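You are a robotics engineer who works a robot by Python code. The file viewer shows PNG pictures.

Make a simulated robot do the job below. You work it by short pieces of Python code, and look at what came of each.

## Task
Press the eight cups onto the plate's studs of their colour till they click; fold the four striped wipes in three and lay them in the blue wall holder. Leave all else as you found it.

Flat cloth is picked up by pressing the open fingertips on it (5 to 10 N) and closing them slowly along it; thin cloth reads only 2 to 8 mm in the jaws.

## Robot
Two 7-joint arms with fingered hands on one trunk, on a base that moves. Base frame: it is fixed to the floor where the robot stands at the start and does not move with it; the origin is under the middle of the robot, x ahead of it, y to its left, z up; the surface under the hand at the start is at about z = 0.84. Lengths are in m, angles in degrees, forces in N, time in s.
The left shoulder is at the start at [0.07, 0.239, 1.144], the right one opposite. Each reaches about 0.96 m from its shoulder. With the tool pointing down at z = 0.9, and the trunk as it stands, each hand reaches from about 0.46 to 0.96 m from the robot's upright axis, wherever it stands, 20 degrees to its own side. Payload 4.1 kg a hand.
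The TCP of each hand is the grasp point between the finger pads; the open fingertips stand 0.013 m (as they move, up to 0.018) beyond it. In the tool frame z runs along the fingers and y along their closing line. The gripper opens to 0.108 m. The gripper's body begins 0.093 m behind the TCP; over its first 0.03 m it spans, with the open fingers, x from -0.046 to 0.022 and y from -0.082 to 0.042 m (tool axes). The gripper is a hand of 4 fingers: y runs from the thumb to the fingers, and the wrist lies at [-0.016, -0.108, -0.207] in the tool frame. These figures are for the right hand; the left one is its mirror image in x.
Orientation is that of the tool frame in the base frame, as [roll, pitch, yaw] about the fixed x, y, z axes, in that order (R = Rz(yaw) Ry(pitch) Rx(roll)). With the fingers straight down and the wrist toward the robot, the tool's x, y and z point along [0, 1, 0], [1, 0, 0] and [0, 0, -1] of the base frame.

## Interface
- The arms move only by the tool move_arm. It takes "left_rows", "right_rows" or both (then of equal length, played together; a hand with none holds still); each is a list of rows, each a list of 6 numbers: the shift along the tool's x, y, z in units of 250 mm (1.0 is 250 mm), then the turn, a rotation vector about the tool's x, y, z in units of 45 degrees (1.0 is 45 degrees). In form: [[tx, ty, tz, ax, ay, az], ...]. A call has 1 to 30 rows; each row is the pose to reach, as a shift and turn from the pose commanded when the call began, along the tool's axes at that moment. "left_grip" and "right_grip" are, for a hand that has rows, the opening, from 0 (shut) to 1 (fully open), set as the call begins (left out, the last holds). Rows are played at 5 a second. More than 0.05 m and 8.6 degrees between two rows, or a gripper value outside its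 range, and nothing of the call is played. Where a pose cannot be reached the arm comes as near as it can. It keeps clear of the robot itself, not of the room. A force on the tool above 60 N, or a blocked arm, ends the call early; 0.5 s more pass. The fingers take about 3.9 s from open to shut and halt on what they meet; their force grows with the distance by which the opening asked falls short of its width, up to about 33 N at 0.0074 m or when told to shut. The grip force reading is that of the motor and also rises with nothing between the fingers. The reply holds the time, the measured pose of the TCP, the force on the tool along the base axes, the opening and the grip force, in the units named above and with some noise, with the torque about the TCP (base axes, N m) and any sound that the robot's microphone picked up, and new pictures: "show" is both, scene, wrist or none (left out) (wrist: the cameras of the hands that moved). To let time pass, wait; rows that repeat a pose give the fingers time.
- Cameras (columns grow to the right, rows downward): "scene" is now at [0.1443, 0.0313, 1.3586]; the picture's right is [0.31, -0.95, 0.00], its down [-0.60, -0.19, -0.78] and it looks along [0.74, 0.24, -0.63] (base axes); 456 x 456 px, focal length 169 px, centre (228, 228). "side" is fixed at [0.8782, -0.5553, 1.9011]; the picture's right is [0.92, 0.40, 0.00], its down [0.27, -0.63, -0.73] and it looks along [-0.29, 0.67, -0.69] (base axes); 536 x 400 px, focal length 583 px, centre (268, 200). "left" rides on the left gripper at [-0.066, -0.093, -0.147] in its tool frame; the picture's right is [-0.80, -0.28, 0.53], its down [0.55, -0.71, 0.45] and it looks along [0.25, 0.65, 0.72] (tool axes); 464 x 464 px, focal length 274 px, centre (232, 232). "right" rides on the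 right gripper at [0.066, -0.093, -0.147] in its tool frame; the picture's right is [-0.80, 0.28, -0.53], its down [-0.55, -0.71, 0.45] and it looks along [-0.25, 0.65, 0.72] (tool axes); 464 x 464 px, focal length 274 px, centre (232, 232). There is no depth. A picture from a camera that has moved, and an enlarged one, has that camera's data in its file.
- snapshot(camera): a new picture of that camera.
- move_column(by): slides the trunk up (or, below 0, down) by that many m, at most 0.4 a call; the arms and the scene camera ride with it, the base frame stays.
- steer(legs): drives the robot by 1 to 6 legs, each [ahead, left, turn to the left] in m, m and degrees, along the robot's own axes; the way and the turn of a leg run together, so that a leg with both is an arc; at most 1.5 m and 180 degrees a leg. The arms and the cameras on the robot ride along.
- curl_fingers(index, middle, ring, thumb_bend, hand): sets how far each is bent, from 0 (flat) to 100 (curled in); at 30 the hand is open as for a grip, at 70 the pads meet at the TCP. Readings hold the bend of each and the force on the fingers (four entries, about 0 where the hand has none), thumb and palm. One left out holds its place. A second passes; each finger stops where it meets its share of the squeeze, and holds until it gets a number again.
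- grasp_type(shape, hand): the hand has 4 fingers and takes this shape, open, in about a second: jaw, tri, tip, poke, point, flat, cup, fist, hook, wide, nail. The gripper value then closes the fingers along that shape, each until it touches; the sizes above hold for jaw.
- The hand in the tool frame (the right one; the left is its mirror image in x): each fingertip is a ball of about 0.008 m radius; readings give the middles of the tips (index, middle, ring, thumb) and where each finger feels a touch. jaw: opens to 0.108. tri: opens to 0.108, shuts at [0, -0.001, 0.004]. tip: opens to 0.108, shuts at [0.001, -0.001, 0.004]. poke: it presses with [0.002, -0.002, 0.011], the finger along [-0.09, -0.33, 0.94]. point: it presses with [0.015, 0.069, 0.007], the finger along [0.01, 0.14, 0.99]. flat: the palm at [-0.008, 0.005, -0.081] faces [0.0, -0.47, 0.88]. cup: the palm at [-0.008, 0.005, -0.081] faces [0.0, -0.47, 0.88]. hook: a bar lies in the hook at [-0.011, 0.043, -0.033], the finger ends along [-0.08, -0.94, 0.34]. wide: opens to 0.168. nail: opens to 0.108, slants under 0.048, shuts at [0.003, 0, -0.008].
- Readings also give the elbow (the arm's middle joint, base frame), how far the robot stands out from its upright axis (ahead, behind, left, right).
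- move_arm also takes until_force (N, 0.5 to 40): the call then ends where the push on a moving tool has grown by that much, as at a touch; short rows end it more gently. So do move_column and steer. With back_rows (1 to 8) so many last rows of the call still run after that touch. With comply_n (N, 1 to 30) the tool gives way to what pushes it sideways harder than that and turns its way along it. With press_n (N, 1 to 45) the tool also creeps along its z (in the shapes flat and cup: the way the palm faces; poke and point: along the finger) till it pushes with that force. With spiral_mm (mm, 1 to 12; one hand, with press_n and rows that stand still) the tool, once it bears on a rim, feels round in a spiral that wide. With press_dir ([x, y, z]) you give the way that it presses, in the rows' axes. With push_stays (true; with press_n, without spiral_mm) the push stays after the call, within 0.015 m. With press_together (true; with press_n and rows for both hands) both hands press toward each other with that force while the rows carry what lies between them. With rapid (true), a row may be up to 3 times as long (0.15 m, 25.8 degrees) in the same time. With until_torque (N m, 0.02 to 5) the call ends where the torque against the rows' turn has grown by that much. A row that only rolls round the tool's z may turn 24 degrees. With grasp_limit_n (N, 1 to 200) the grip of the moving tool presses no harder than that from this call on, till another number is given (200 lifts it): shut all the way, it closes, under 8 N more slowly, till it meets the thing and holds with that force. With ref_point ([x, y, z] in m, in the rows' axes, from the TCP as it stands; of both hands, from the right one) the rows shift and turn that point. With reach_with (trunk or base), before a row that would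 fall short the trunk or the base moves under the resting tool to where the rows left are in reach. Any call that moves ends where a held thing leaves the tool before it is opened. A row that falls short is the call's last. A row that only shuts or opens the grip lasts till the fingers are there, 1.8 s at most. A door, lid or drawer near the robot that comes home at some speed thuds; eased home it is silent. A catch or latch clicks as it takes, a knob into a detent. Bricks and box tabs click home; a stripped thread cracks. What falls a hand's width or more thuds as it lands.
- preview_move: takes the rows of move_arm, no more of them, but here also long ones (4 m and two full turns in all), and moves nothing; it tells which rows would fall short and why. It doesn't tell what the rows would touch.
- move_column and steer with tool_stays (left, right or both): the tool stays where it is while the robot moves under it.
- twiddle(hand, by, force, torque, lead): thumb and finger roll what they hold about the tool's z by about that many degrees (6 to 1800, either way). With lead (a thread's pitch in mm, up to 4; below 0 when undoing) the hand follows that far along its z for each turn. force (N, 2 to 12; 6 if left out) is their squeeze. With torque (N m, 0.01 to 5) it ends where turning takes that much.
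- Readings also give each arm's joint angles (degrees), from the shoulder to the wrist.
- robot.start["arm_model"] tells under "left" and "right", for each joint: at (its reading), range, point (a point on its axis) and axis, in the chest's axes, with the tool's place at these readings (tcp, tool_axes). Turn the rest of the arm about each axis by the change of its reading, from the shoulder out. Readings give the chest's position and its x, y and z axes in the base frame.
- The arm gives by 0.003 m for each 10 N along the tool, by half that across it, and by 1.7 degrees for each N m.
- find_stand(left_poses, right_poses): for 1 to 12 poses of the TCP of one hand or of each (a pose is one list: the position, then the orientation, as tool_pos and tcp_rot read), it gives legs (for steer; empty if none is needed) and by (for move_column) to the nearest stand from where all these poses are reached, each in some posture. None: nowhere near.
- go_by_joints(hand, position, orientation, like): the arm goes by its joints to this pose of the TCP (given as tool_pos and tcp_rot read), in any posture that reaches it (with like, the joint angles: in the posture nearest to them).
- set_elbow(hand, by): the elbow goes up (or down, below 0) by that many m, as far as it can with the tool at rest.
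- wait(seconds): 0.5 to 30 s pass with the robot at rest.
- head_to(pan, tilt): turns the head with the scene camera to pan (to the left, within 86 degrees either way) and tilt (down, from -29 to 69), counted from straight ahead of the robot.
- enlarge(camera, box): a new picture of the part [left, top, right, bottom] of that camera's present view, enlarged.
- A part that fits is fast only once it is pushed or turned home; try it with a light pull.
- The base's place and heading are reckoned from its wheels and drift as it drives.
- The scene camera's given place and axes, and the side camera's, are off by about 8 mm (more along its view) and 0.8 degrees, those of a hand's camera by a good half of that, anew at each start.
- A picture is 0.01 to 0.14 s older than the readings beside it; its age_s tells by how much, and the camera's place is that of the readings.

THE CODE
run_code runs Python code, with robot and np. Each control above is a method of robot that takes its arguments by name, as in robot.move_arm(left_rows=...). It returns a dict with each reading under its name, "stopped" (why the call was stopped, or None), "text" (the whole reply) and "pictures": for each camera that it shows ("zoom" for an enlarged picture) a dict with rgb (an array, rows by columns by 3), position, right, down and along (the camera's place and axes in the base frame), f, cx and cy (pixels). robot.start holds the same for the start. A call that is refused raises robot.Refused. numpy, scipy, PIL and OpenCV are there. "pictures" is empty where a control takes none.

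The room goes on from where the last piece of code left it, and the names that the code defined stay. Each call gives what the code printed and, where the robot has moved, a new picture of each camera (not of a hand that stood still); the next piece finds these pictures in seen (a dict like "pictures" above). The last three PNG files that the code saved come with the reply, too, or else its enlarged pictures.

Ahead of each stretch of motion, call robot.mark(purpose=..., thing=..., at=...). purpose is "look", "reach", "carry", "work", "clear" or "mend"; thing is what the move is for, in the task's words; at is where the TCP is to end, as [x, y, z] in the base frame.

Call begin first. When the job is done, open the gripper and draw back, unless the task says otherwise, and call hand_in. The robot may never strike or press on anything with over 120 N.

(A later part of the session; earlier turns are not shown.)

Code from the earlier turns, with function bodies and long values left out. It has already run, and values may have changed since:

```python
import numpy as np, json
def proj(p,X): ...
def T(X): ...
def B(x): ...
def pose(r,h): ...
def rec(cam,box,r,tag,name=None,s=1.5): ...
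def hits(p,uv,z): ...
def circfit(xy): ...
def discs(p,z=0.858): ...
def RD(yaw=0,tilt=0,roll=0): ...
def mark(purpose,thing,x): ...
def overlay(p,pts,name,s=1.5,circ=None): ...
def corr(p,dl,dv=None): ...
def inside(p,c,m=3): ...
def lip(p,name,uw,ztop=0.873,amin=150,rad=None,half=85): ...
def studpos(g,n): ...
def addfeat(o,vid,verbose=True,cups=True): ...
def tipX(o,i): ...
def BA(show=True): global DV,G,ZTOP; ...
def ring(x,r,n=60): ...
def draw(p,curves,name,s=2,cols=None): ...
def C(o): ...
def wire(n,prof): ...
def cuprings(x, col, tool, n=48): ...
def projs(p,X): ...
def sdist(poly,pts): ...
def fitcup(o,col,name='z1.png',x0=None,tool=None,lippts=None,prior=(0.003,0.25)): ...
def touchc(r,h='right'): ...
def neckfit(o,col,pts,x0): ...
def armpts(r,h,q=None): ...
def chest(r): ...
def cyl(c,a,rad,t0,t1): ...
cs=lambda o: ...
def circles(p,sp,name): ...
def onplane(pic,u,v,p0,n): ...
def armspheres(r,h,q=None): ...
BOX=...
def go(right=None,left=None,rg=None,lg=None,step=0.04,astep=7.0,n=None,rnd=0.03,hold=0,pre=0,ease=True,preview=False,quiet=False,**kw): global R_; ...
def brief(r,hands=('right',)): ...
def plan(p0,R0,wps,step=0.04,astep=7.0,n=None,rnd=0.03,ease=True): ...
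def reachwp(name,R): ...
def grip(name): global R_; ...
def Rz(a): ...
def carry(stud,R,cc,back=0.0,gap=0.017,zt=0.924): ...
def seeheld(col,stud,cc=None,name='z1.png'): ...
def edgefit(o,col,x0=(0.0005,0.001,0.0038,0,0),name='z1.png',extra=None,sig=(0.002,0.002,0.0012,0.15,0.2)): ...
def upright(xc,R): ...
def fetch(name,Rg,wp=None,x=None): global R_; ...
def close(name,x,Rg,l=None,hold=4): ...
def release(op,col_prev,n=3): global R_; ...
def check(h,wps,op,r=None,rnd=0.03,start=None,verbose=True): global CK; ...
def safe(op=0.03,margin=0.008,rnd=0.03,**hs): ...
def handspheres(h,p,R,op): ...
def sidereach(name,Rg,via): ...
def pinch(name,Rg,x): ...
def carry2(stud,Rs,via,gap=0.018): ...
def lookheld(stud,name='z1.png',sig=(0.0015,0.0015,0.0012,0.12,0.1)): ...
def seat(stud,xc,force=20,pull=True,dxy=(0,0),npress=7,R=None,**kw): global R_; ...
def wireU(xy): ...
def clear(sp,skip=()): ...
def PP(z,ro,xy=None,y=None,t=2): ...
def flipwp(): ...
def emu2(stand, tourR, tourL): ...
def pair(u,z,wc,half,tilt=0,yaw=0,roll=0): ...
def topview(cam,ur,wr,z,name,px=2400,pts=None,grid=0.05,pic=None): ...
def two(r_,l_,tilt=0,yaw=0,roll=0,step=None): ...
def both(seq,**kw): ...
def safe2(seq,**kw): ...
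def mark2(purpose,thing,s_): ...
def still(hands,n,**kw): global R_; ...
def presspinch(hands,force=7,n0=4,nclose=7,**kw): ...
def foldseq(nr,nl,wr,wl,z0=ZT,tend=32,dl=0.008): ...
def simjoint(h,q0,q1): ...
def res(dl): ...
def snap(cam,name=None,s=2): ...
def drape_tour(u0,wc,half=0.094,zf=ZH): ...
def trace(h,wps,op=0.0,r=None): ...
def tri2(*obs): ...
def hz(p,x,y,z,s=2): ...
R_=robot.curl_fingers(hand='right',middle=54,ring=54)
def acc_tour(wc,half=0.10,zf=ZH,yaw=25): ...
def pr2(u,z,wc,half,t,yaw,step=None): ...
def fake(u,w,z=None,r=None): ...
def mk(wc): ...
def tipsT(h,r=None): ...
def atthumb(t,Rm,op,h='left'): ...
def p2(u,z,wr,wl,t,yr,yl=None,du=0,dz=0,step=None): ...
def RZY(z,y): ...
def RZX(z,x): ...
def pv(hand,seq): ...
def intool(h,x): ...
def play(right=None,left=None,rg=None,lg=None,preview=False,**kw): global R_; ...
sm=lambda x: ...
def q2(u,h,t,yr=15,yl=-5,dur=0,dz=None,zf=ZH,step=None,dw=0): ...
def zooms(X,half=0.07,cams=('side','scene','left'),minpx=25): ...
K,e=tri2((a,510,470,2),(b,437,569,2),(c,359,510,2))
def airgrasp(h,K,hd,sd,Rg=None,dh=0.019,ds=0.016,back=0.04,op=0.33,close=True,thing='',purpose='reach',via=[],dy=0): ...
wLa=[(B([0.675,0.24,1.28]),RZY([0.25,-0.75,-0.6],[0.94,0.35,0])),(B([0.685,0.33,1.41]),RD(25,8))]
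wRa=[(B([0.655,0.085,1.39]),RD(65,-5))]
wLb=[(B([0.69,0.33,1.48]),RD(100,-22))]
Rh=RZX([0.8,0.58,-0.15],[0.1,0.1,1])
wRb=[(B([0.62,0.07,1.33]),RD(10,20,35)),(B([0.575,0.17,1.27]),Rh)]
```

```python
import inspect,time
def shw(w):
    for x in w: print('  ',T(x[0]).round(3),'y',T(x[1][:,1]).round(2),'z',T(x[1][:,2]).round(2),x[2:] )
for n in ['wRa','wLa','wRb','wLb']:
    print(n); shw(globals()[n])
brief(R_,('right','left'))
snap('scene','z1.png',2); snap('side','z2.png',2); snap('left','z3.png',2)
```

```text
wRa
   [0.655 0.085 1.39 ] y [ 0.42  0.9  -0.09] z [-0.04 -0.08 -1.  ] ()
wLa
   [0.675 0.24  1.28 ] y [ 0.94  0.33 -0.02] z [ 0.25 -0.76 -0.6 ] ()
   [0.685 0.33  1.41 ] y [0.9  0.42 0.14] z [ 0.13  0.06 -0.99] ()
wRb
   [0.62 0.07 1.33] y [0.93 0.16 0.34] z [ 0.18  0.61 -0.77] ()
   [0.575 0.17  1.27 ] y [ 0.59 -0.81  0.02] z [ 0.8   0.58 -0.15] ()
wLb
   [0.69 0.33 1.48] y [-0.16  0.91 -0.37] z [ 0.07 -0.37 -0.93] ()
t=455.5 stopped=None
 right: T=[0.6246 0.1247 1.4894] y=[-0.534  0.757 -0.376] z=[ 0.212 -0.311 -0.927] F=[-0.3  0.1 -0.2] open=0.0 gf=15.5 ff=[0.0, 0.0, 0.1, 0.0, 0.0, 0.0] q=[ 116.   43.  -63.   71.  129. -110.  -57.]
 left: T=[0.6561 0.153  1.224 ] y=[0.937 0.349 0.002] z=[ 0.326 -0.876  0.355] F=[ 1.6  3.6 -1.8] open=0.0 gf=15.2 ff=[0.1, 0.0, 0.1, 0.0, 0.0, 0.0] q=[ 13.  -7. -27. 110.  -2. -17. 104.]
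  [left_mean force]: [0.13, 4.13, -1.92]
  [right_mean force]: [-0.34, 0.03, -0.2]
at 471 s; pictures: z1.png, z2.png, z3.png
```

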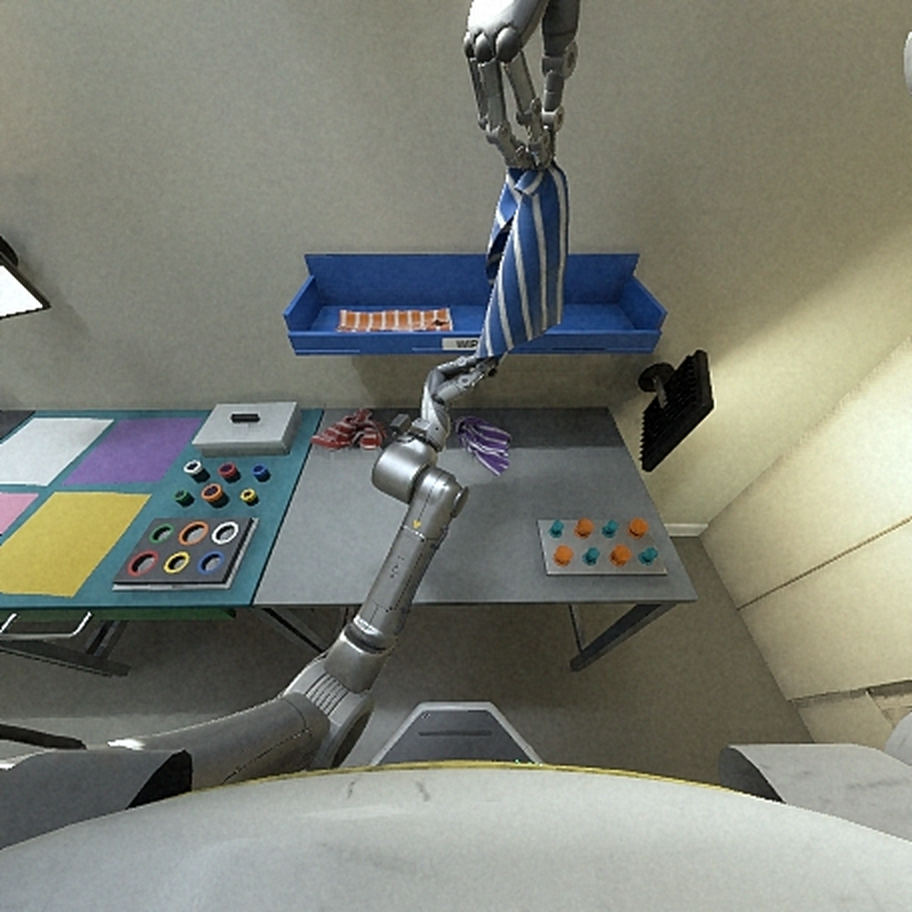

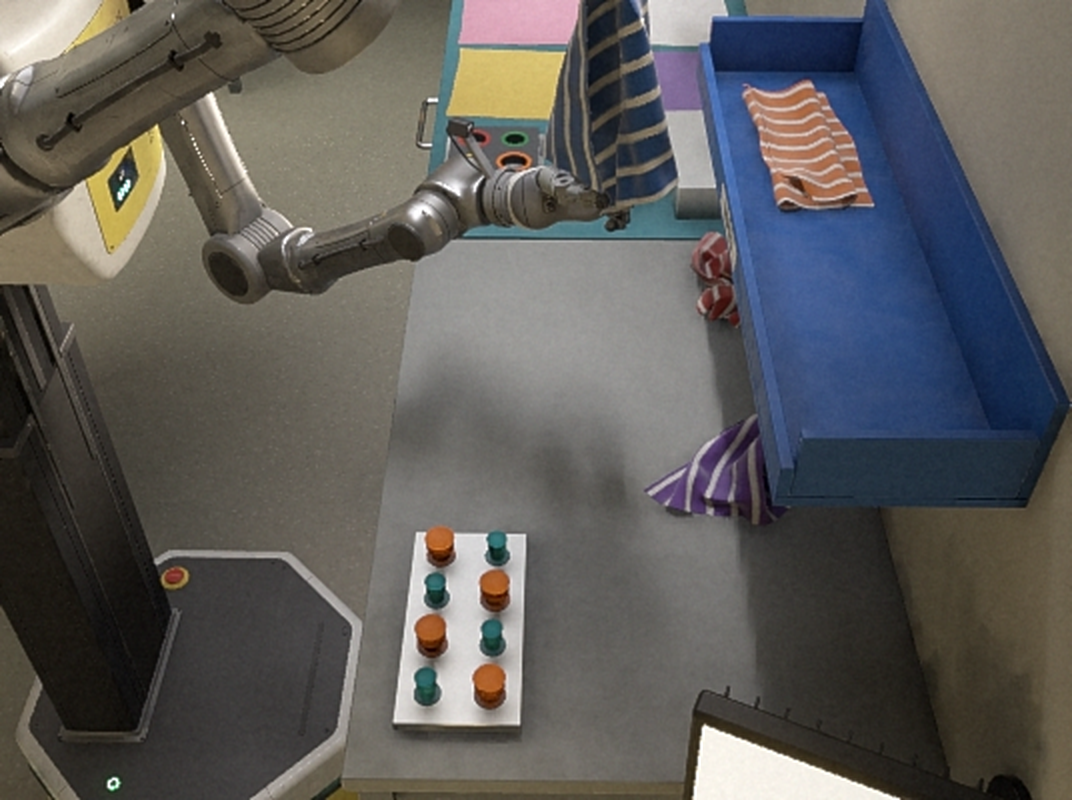

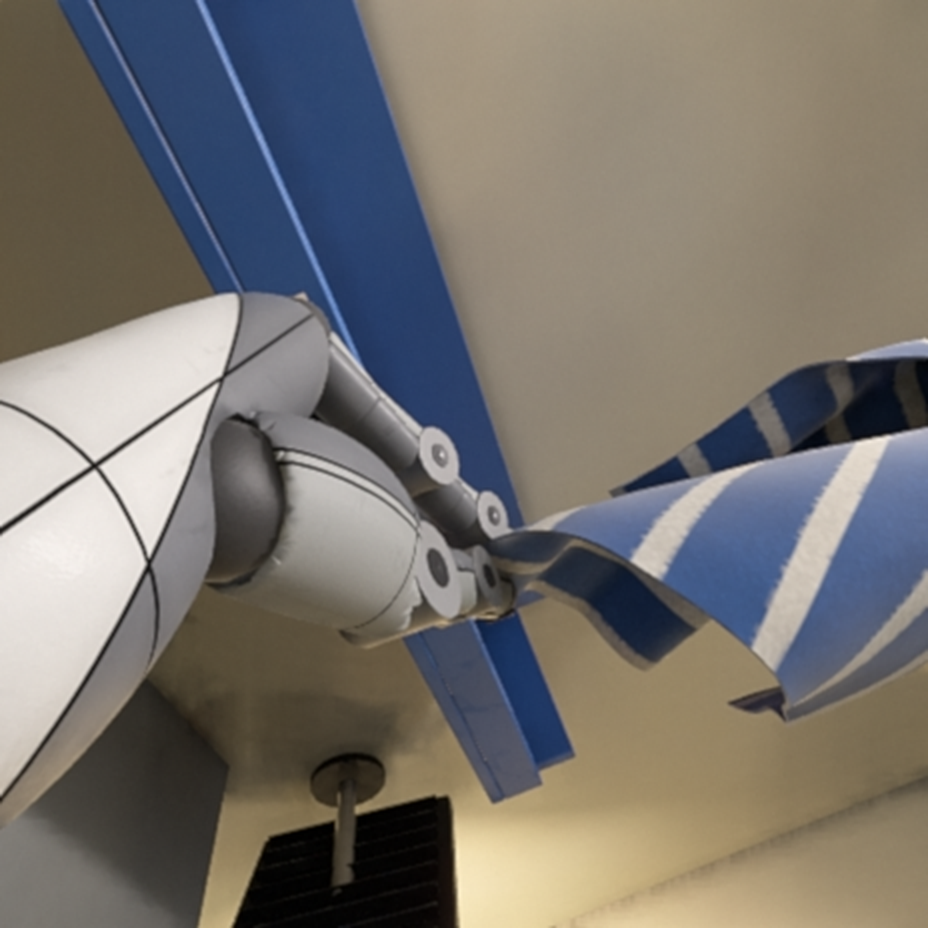

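```python
if safe(op=0.0,right=wRa,left=wLa):
    mark('work','blue wipe',[0.685,0.33,1.41])
    go(right=wRa,left=wLa,step=0.035,astep=7.5)
snap('scene','z1.png',2); snap('side','z2.png',2); snap('left','z3.png',2)
```

```text
right arm (0.2832, 'wall', [0.633, 0.114, 1.462]) hand (0.2015, 'holder lip', [0.655, 0.085, 1.39]) ikerr 0.0 q [106.  63. -73.  97. 119. -70.  -5.]
left arm (0.1282, 'table', [0.664, 0.188, 1.247]) hand (0.0901, 'holder lip', [0.66, 0.171, 1.235]) ikerr 0.0 q [  97.   48.  -60.  109.   65. -113.   96.]
t=479.4 stopped=None
 right: T=[0.6555 0.0854 1.3903] y=[ 0.417  0.905 -0.084] z=[-0.03  -0.078 -0.996] F=[ 0.3 -0.3  1.5] open=0.0 gf=14.9 ff=[0.0, 0.0, 0.0, 0.0, 0.0, 0.0] q=[107.  64. -74.  98. 119. -69.  -5.]
 left: T=[0.6851 0.3301 1.4098] y=[0.899 0.417 0.137] z=[ 0.123  0.061 -0.991] F=[-2.4  1.1  1. ] open=0.0 gf=15.3 ff=[0.0, 0.1, 0.0, 0.0, 0.1, 0.0] q=[  99.   49.  -61.  110.   66. -112.   97.]
at 480 s; pictures: scene, right, left, side, z1.png, z2.png, z3.png
```

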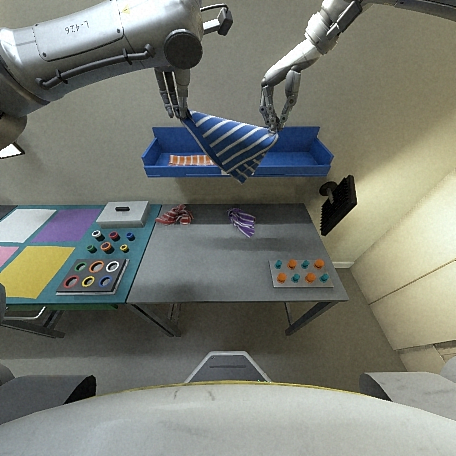

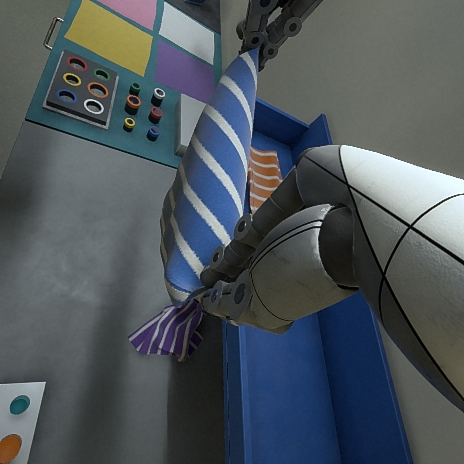

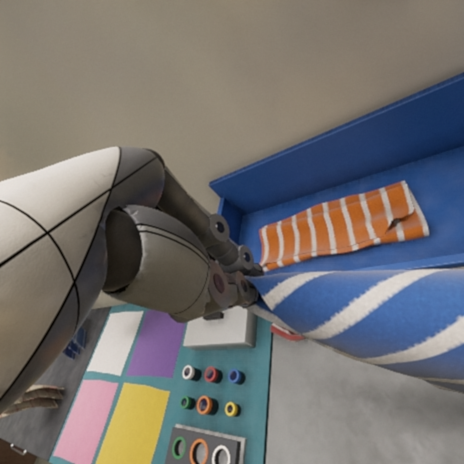

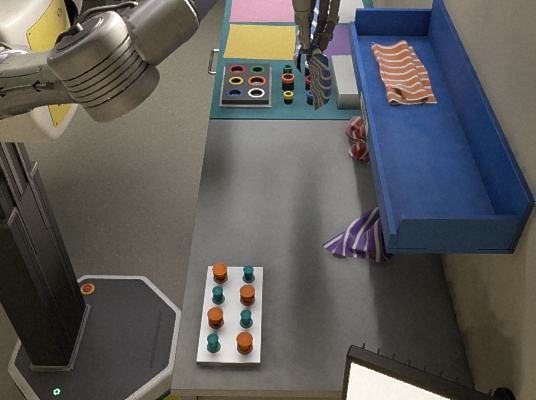

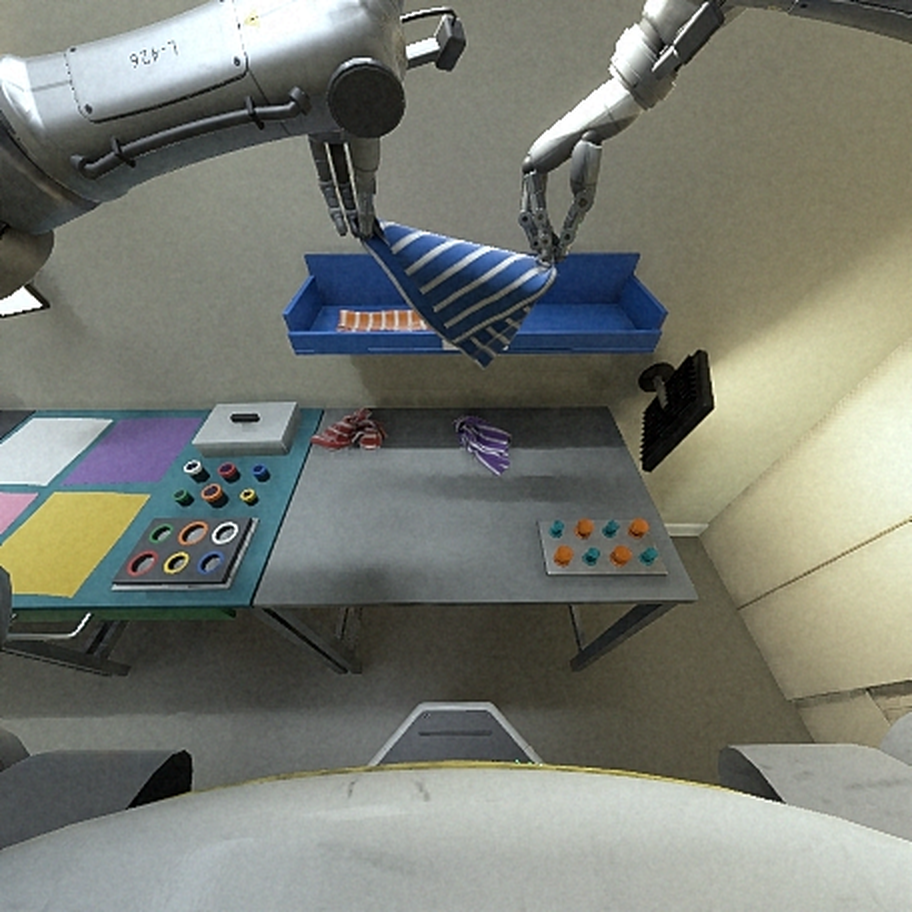

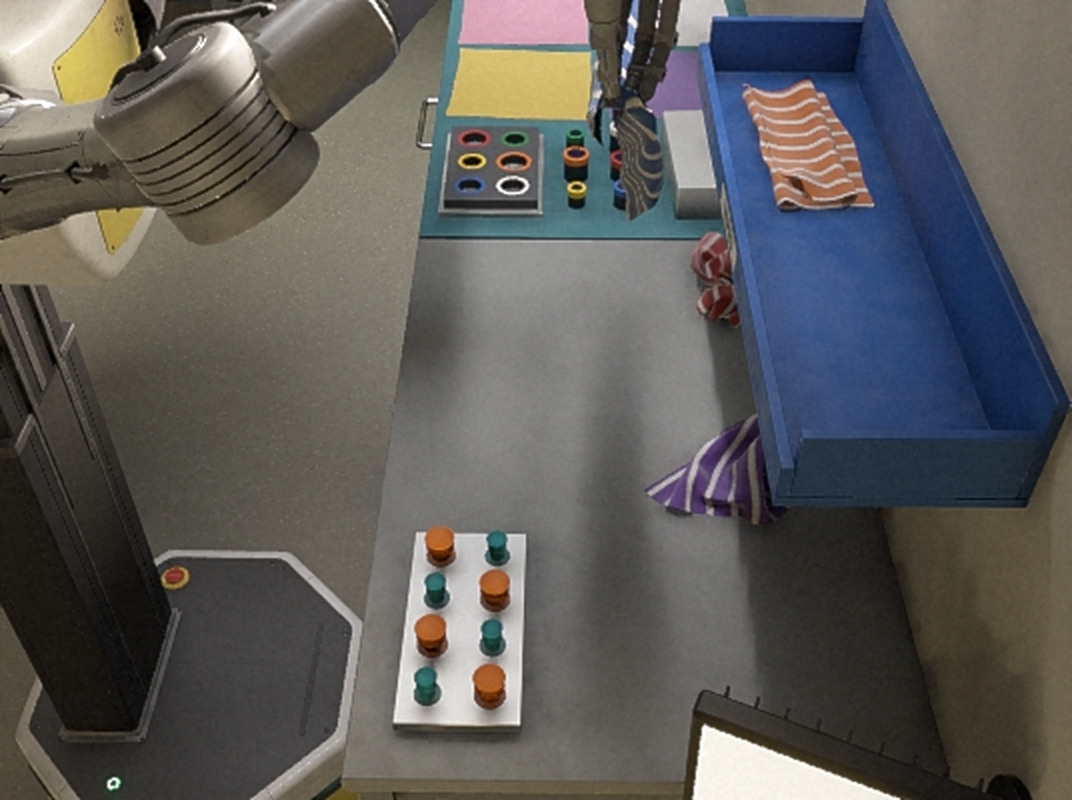

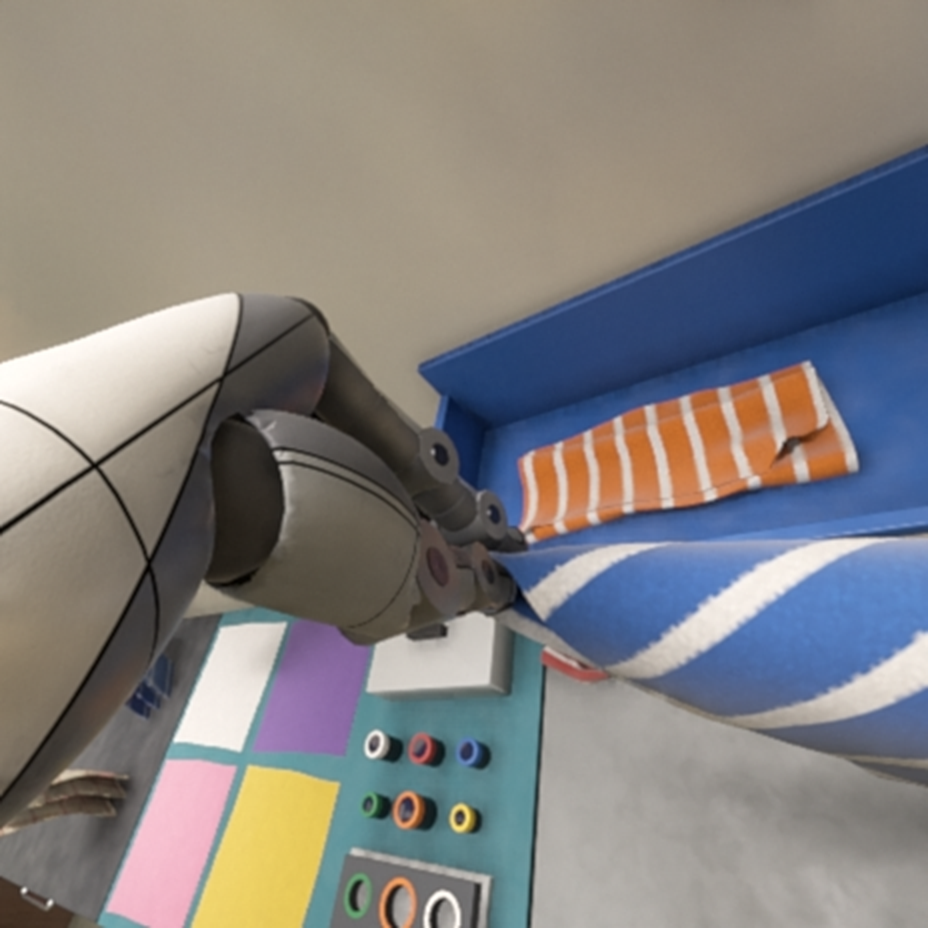

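```python
pR,RR=pose(R_,'right')
wR=[(B([0.655,0.083,1.392]),RR),(B([0.645,0.045,1.405]),RD(45,0))]
mark('clear','blue wipe',[0.645,0.045,1.405])
still(['right'],3,right_grip=0.34)
rec('right',[64,160,284,380],R_,'l1','z1.png',2)
snap('scene','z2.png',2)
```

```text
t=482.2 stopped=None
 right: T=[0.6556 0.0853 1.3904] y=[ 0.415  0.906 -0.084] z=[-0.03  -0.078 -0.996] F=[ 0.1 -0.6  1.4] open=0.0372 gf=0.1 ff=[0.0, 0.0, 0.1, 0.1, 0.0, 0.1] q=[107.  64. -74.  98. 119. -69.  -5.]
  [right_mean force]: [0.32, -0.35, 1.29]
at 484 s; pictures: scene, right, side, z1.png, z2.png
```

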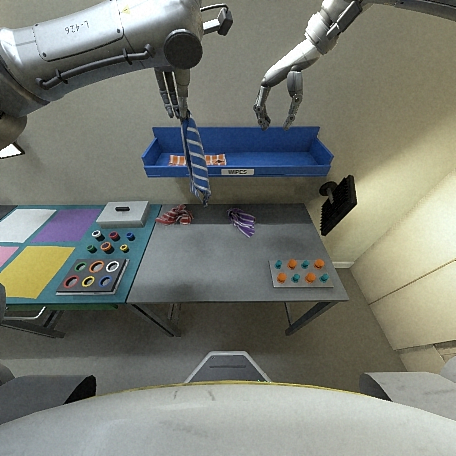

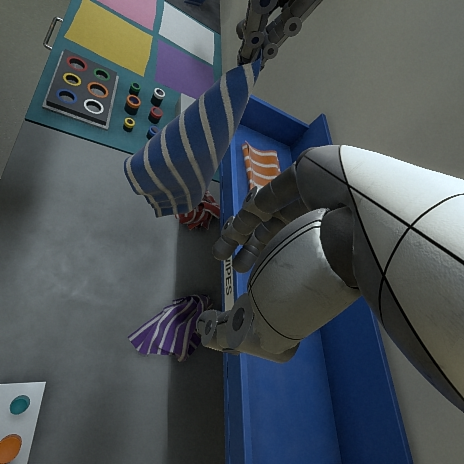

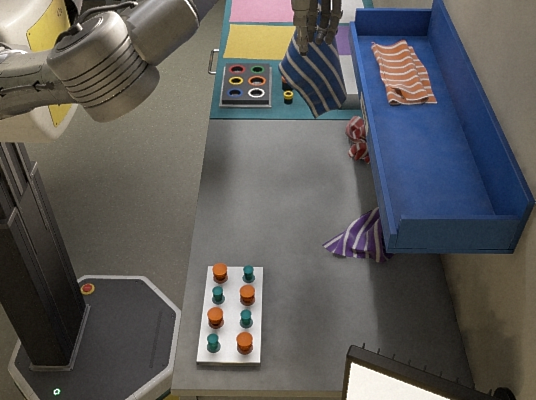

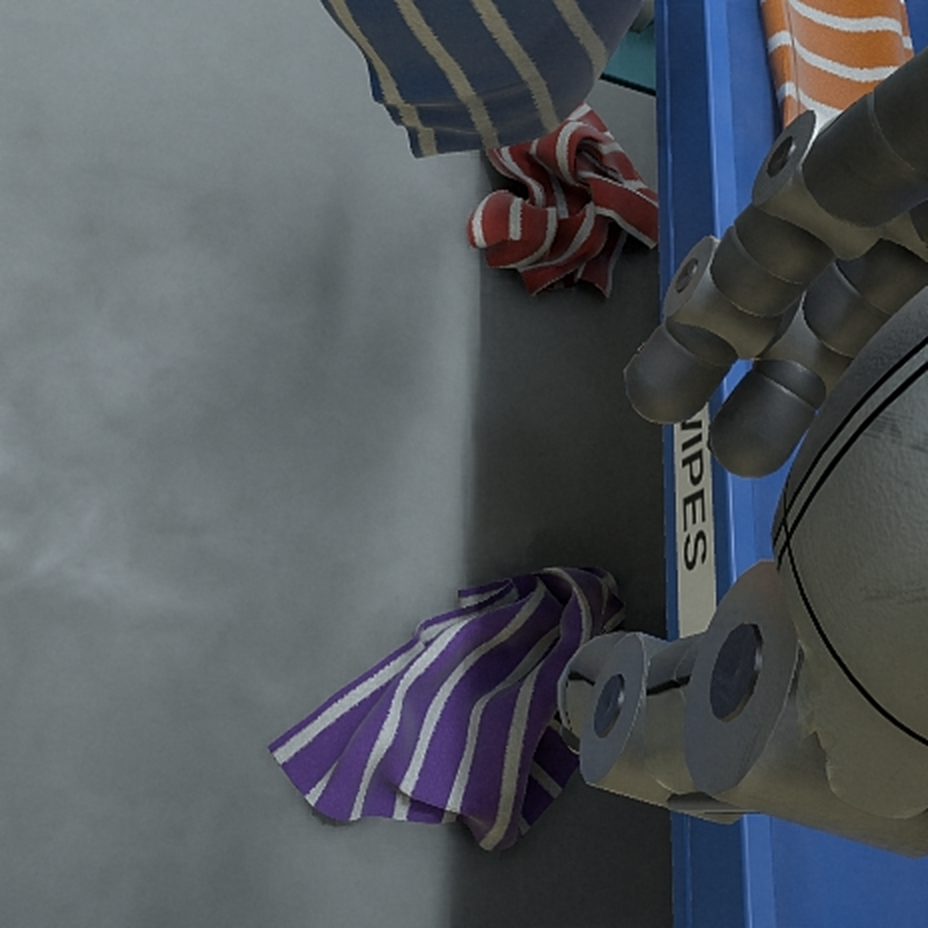

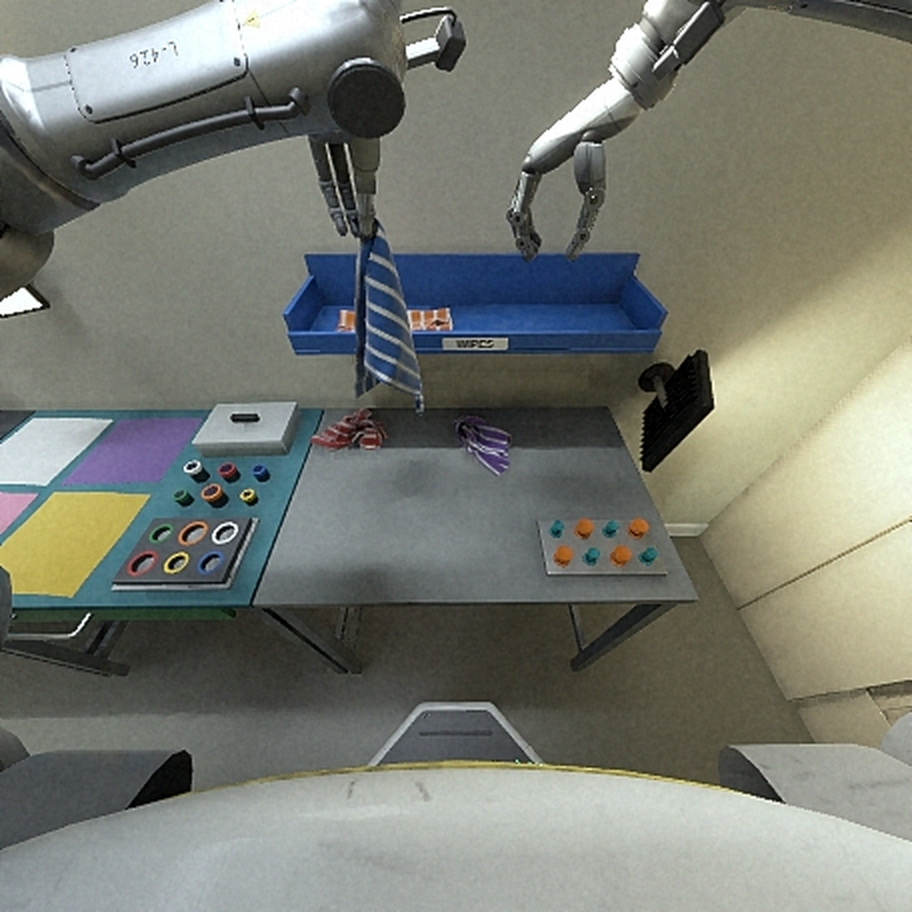

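```python
zs=zooms([0.67,0.31,1.23],0.2,('side','scene','right'))
for z in zs: print(z['cam'],T(z['position']).round(3))
```

```text
side [ 0.594 -0.852  1.901]
scene [0.168 0.212 1.54 ]
right [0.561 0.039 1.544]
at 489 s; pictures: z1.png, z2.png, z3.png
```

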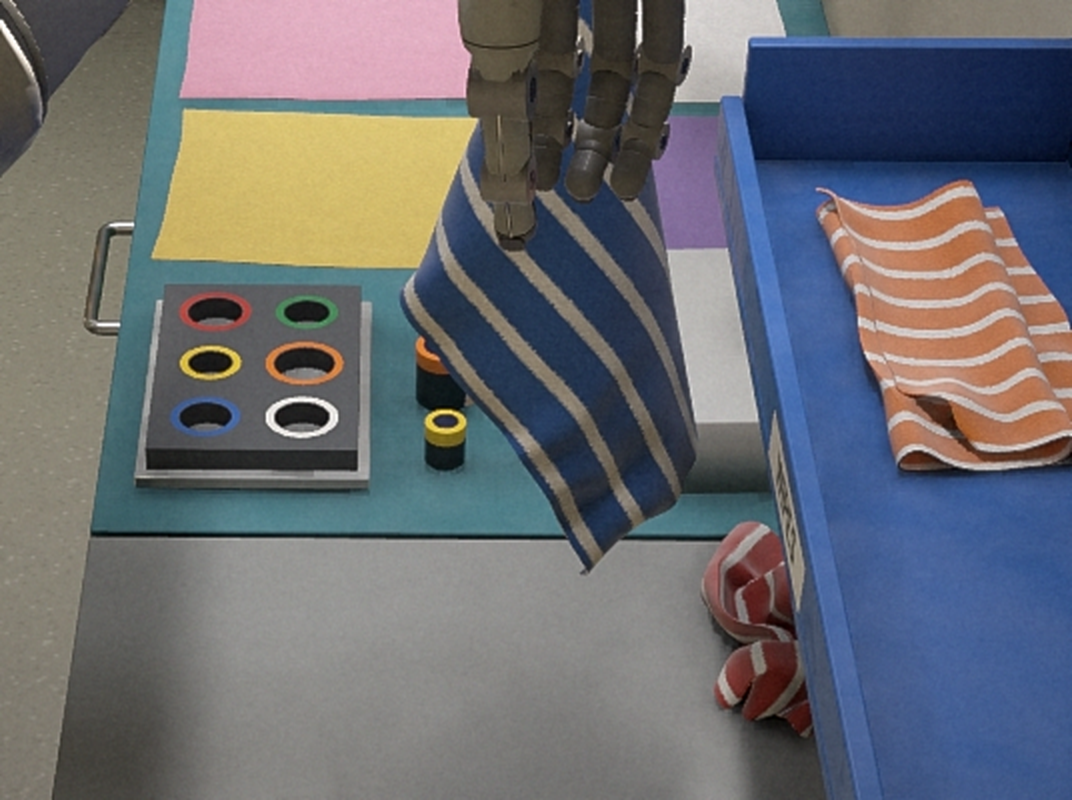

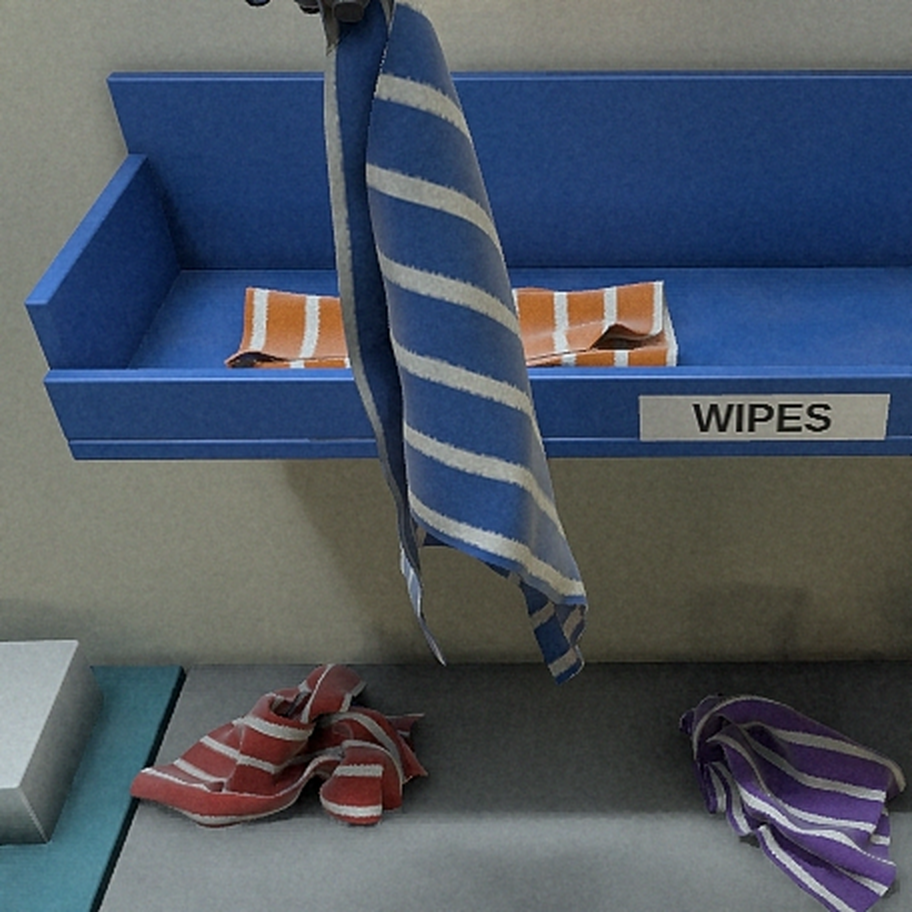

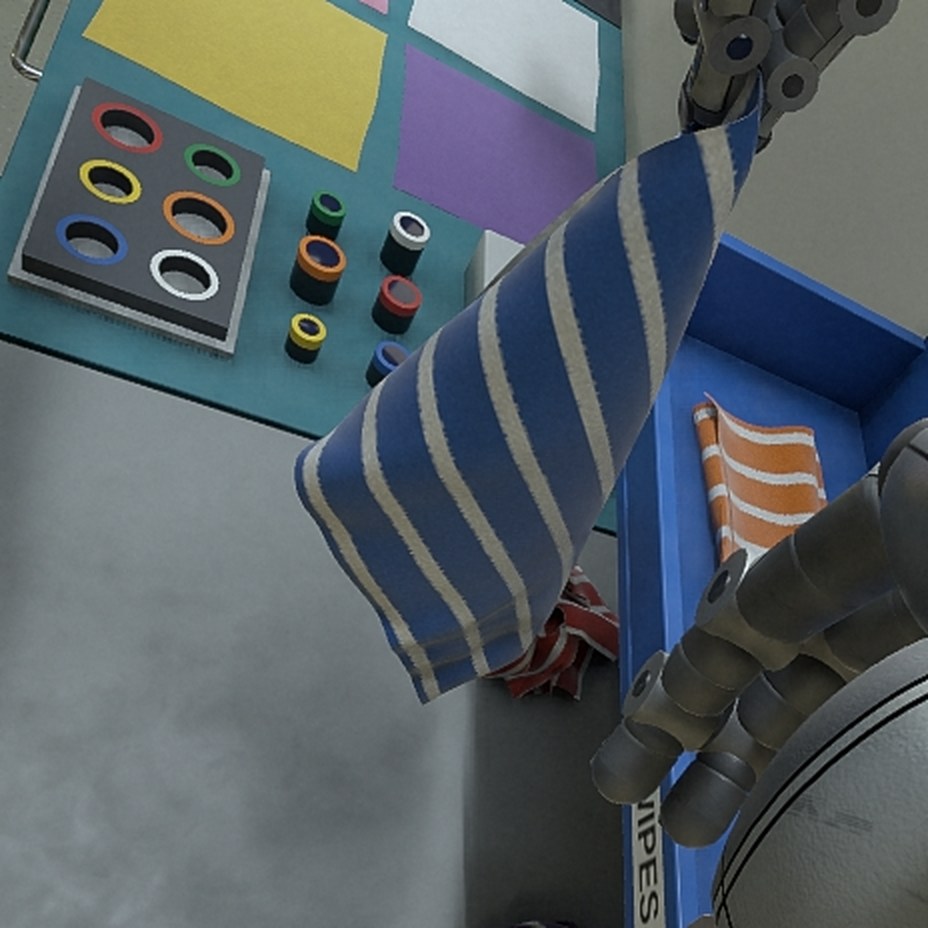

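```python
sd_,sc_,rc_=zs
print('fold bottom',tri2((sd_,402,300,2),(rc_,296,472,2)))
print('lowest corner',tri2((sd_,586,573,2),(rc_,423,703,2),(sc_,560,684,2)))
PL=T(pose(R_,'left')[0])
p=C(sc_)
for u in (0.60,0.62,0.64,0.66,0.68):
    o=T(p['position']); a=hz(sc_,410,517,1.0); d=a-o; X=o+d*(u-o[0])/d[0]; print(u,X.round(3),np.linalg.norm(X-PL).round(3),np.round(proj(C(sd_),B(X)))*2,np.round(proj(C(rc_),B(X)))*2)
print(T(np.array(R_['chest position'])))
print(BOX)
```

```text
fold bottom (array([0.603, 0.281, 1.228]), [0.0006, 0.0006])
lowest corner (array([0.705, 0.276, 1.068]), [0.0036, 0.0041, 0.0024])
0.6 [0.6   0.318 1.248] 0.183 [398. 226.] [310. 364.]
0.62 [0.62  0.323 1.235] 0.187 [438. 246.] [354. 394.]
0.64 [0.64  0.328 1.221] 0.194 [476. 264.] [394. 422.]
0.66 [0.66  0.333 1.208] 0.203 [514. 284.] [430. 448.]
0.68 [0.68  0.338 1.194] 0.216 [552. 302.] [460. 470.]
[0.031  0.2121 1.3398]
{'holder floor': ([0.787, -0.201, 1.159], [1.0, 0.56, 1.171]), 'holder lip': ([0.787, -0.201, 1.16], [0.796, 0.56, 1.207]), 'holder R': ([0.787, -0.201, 1.16], [1.0, -0.191, 1.242]), 'holder L': ([0.787, 0.54, 1.16], [1.0, 0.56, 1.242]), 'holder back': ([0.985, -0.201, 1.16], [1.0, 0.56, 1.282]), 'wall': ([0.995, -2, 0], [2, 2, 3]), 'lamp': ([0.71, -0.46, 0.8], [1.0, -0.285, 1.12]), 'table': ([0.4, -0.282, 0.8], [1.0, 1.6, 0.843]), 'box': ([0.79, 0.655, 0.84], [0.96, 0.9, 0.93]), 'tools': ([0.42, 0.66, 0.84], [0.73, 0.91, 0.895]), 'cups': ([0.458, -0.216, 0.84], [0.562, 0.004, 0.891])}
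at 489 s; pictures: none, as the robot has not moved
```

```python
for P in ([0.69,0.33,1.46],[0.69,0.40,1.46],[0.66,0.36,1.46],[0.69,0.26,1.46]):
  for yaw,t,ro in ((100,-22,0),(112,-25,0),(120,-30,0),(100,-10,0)):
    w=[(B(P),RD(yaw,t,ro))]
    s=go(left=w,preview=True); c=check('left',w,0,verbose=False)
    print(P,yaw,t,ro,s[:150],CK[2].round())
def HS(az,el=-15):
    a,e=np.radians([az,el]); return RZX([np.cos(a)*np.cos(e),np.sin(a)*np.cos(e),np.sin(e)],[0,0,1])
for P in ([0.62,0.25,1.30],[0.69,0.26,1.29],[0.69,0.2,1.29]):
  for az in (15,0,-15,-30):
    w=[(B([0.63,0.10,1.34]),wRb[0][1]),(B(P),HS(az))]
    s=go(right=w,preview=True,astep=7.8,step=0.045); c=check('right',w,0.04,verbose=False)
    print(P,az,s[:150],c,CK[2].round())
```

```text
[0.69, 0.33, 1.46] 100 -22 0 every row is in reach [ 125.   42.  -91.   69.  120. -113.  150.]
[0.69, 0.33, 1.46] 112 -25 0 every row is in reach [ 124.   43.  -89.   69.  123. -113.  163.]
[0.69, 0.33, 1.46] 120 -30 0 every row is in reach [ 128.   45.  -96.   71.  129. -106.  170.]
[0.69, 0.33, 1.46] 100 -10 0 every row is in reach [ 133.   33. -110.   63.  125. -113.  142.]
[0.69, 0.4, 1.46] 100 -22 0 every row is in reach [ 124.   50.  -92.   73.  118. -113.  146.]
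[0.69, 0.4, 1.46] 112 -25 0 every row is in reach [ 123.   51.  -91.   73.  121. -113.  159.]
[0.69, 0.4, 1.46] 120 -30 0 every row is in reach [ 119.   53.  -83.   75.  120. -113.  170.]
[0.69, 0.4, 1.46] 100 -10 0 every row is in reach [ 131.   42. -108.   69.  120. -113.  141.]
[0.66, 0.36, 1.46] 100 -22 0 every row is in reach [ 125.   50.  -89.   80.  121. -113.  154.]
[0.66, 0.36, 1.46] 112 -25 0 every row is in reach [ 124.   51.  -87.   79.  124. -113.  167.]
[0.66, 0.36, 1.46] 120 -30 0 every row is in reach [ 132.   52. -102.   81.  133. -102.  170.]
[0.66, 0.36, 1.46] 100 -10 0 every row is in reach [ 133.   42. -106.   75.  124. -113.  148.]
[0.69, 0.26, 1.46] 100 -22 0 every row is in reach [ 127.   33.  -92.   61.  122. -113.  152.]
[0.69, 0.26, 1.46] 112 -25 0 every row is in reach [ 126.   34.  -89.   62.  124. -113.  166.]
[0.69, 0.26, 1.46] 120 -30 0 every row is in reach [ 132.   36. -102.   64.  135. -103.  170.]
[0.69, 0.26, 1.46] 100 -10 0 every row is in reach [ 135.   21. -118.   50.  134. -113.  139.]
[0.62, 0.25, 1.3] 15 every row is in reach 0.1426 [  46.   -8.  -48.  107.  -53. -113.  130.]
[0.62, 0.25, 1.3] 0 right hand would fall short: row 22, 23 (row 22: the arm would meet the robot's body; short by 0.004 m and 3.0 degrees; the last pose is in reach with 0.1424 [  45.  -19.  -40.   93.  -69. -113.  131.]
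[0.62, 0.25, 1.3] -15 right hand would fall short: row 22, 23, 24, 25 (row 22: the arm would meet the robot's body; short by 0.003 m and 2.0 degrees; the last pose is in re 0.1662 [  46.  -21.  -38.   84.  -78. -113.  136.]
Traceback (most recent call last):
  File "code183", line 11, in <module>
    s=go(right=w,preview=True,astep=7.8,step=0.045); c=check('right',w,0.04,verbose=False)
  File "code25", line 42, in go
    if preview: return robot.preview_move(**args)['text'].split('\n')[0]
                       ~~~~~~~~~~~~~~~~~~^^^^^^^^
Refused: the rows must be a list of 1 to 30 entries
at 489 s; pictures: scene, side
```

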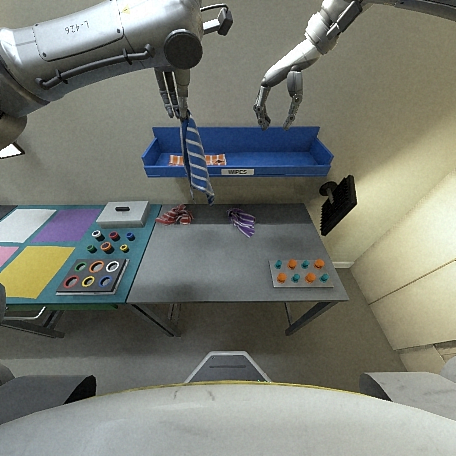

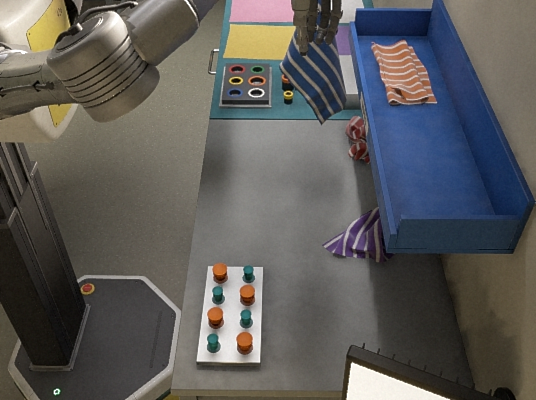

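```python
for P in ([0.69,0.20,1.46],[0.69,0.14,1.46],[0.69,0.2,1.42]):
  for yaw,t,ro in ((100,-22,0),(112,-25,0),(120,-30,0)):
    w=[(B(P),RD(yaw,t,ro))]
    s=go(left=w,preview=True); c=check('left',w,0,verbose=False)
    print(P,yaw,t,ro,s[:150],CK[2].round())
for P in ([0.62,0.14,1.30],[0.69,0.13,1.29],[0.69,0.2,1.29],[0.69,0.26,1.29],[0.69,0.07,1.27]):
  for az in (15,0,-15):
    w=[(B([0.63,0.05,1.34]),wRb[0][1]),(B(P),HS(az))]
    s=pv('right',w); c=check('right',w,0.04,verbose=False)
    print(P,az,s[:150],c,CK[2].round())
print([ (j['range']) for j in robot.start['arm_model']['right']['joints']] if 'joints' in robot.start['arm_model']['right'] else robot.start['arm_model']['right'])
```

```text
[0.69, 0.2, 1.46] 100 -22 0 every row is in reach [ 129.   23.  -95.   50.  126. -113.  150.]
[0.69, 0.2, 1.46] 112 -25 0 every row is in reach [ 128.   25.  -92.   52.  127. -113.  165.]
[0.69, 0.2, 1.46] 120 -30 0 every row is in reach [ 133.   27. -103.   56.  139. -103.  170.]
[0.69, 0.14, 1.46] 100 -22 0 left hand would fall short: row 13 (row 13: joint 6 at its end (1 is at the shoulder); short by 0.008 m and 3.0 degrees; the last pose is in reach wit [ 134.    6. -121.   27.  147. -113.  138.]
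[0.69, 0.14, 1.46] 112 -25 0 left hand would fall short: row 15 (row 15: the arm would meet the robot's body; short by 0.004 m and 2.0 degrees; the last pose is in reach with the  [ 134.    8. -118.   28.  149. -113.  152.]
[0.69, 0.14, 1.46] 120 -30 0 every row is in reach [ 132.   17. -100.   42.  138. -108.  170.]
[0.69, 0.2, 1.42] 100 -22 0 every row is in reach [ 122.   27.  -85.   61.  118. -113.  159.]
[0.69, 0.2, 1.42] 112 -25 0 every row is in reach [ 124.   28.  -88.   61.  124. -109.  170.]
[0.69, 0.2, 1.42] 120 -30 0 every row is in reach [ 134.   28. -110.   63.  143.  -96.  170.]
[0.62, 0.14, 1.3] 15 every row is in reach 0.1238 [  42.    4.  -43.  123.  -47. -113.  124.]
[0.62, 0.14, 1.3] 0 every row is in reach 0.1255 [  41.   -7.  -38.  110.  -65. -113.  123.]
[0.62, 0.14, 1.3] -15 every row is in reach 0.1273 [  42.  -16.  -31.   97.  -79. -113.  126.]
[0.69, 0.13, 1.29] 15 every row is in reach 0.1038 [  50.   19.  -49.  116.  -28. -113.  144.]
[0.69, 0.13, 1.29] 0 every row is in reach 0.1103 [  47.    2.  -39.  102.  -51. -113.  134.]
[0.69, 0.13, 1.29] -15 every row is in reach 0.1107 [  48.  -10.  -30.   88.  -68. -113.  135.]
[0.69, 0.2, 1.29] 15 every row is in reach 0.1038 [  53.    8.  -50.  107.  -34. -113.  143.]
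[0.69, 0.2, 1.29] 0 every row is in reach 0.1103 [  50.   -7.  -40.   93.  -54. -113.  138.]
[0.69, 0.2, 1.29] -15 right hand would fall short: row 2 (row 2: the arm would meet the robot's body; short by 0.004 m and 2.0 degrees; another posture of the arm reaches t 0.1107 [  52.  -18.  -29.   77.  -71. -113.  140.]
[0.69, 0.26, 1.29] 15 every row is in reach 0.1038 [  56.    1.  -52.   98.  -36. -113.  145.]
[0.69, 0.26, 1.29] 0 every row is in reach 0.1103 [  54.  -13.  -41.   83.  -55. -113.  142.]
[0.69, 0.26, 1.29] -15 right hand would fall short: row 2 (row 2: the arm would meet the robot's body; short by 0.019 m and 10.0 degrees; no clear posture reaches the last p 0.1107 [  55.  -21.  -32.   69.  -69. -113.  146.]
[0.69, 0.07, 1.27] 15 every row is in reach 0.0948 [  52.   35.  -58.  124.  -17. -113.  159.]
[0.69, 0.07, 1.27] 0 every row is in reach 0.1011 [  44.   11.  -40.  109.  -45. -113.  137.]
[0.69, 0.07, 1.27] -15 every row is in reach 0.0982 [  44.   -1.  -31.   96.  -63. -113.  135.]
{'at': [80.76, 30.87, -49.11, 92.9, -129.99, 99.13, -114.66], 'range': [[-66.0, 170.0], [-23.0, 147.0], [-147.0, 147.0], [2.0, 144.0], [-164.0, 164.0], [-115.0, 115.0], [-172.0, 172.0]], 'point': [[0.0659, -0.1678, 0.0002], [0.0873, -0.236, 0.0176], [0.1975, -0.2672, 0.0089], [0.4634, -0.3123, 0.0003], [0.5185, -0.2248, 0.0385], [0.5233, 0.0037, 0.0877], [0.5567, 0.0038, 0.0439]], 'axis': [[-0.0011, -0.9559, 0.2937], [-0.1571, -0.2899, -0.9441], [0.9593, -0.2719, -0.0762], [-0.0348, -0.3814, 0.9238], [0.2313, 0.8962, 0.3787], [-0.7225, 0.4189, -0.55], [0.6065, 0.0023, -0.7951]], 'slides': [False, False, False, False, False, False, False], 'tcp': [0.6328, 0.0205, -0.1186], 'tool_axes': [[0.0, 1.0, 0.0029], [1.0, 0.0, 0.0059], [0.0059, 0.003, -1.0]]}
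at 489 s; pictures: scene, side
```

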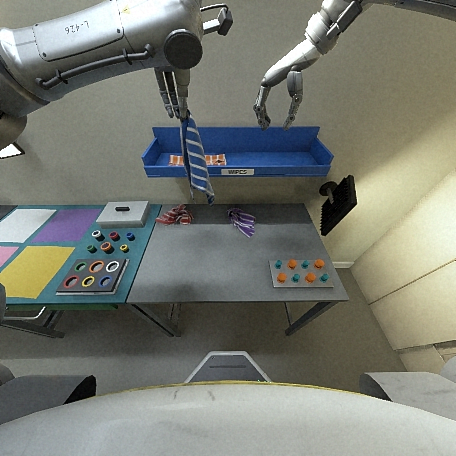

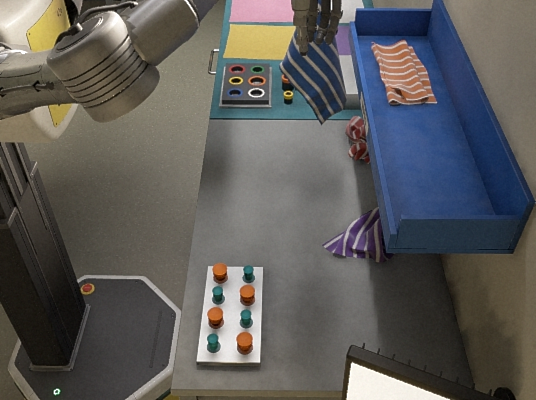

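```python
wL=[(B([0.69,0.31,1.43]),RD(70,-9)),(B([0.69,0.22,1.45]),RD(112,-25))]
wR=[(B([0.635,0.04,1.34]),wRb[0][1]),(B([0.605,0.10,1.29]),HS(8,-15))]
print(len(plan(*pose(R_,'right'),wR,0.04,7.5)))
if safe(op=0.04,right=wR,left=wL):
    mark('reach','blue wipe',[0.605,0.10,1.29])
    go(right=wR,left=wL,astep=7.5,rg=0.42)
```

```text
23
right arm (0.1187, 'cups', [0.607, 0.096, 1.293]) hand (0.1645, 'holder lip', [0.631, 0.047, 1.334]) ikerr 0.0141 q [  38.    2.  -40.  124.  -55. -113.  121.]
left arm (0.2599, 'wall', [0.69, 0.22, 1.45]) hand (0.2083, 'holder lip', [0.686, 0.328, 1.412]) ikerr 0.0 q [ 125.   29.  -88.   58.  124. -113.  167.]
t=495.6 stopped=None
 right: T=[0.6039 0.1011 1.2903] y=[ 0.135 -0.991 -0.005] z=[ 0.956  0.132 -0.262] F=[ 2.  -2.2  1.2] open=0.044 gf=0.0 ff=[0.1, 0.0, 0.0, 0.0, 0.0, 0.1] q=[  36.   -0.  -39.  124.  -57. -111.  118.]
 left: T=[0.6905 0.2201 1.451 ] y=[-0.341  0.841 -0.419] z=[ 0.152 -0.391 -0.908] F=[-0.6  2.9 -0.6] open=0.0 gf=15.1 ff=[0.0, 0.0, 0.0, 0.1, 0.0, 0.0] q=[ 132.   27. -103.   56.  135. -108.  162.]
at 496 s; pictures: scene, right, left, side
```

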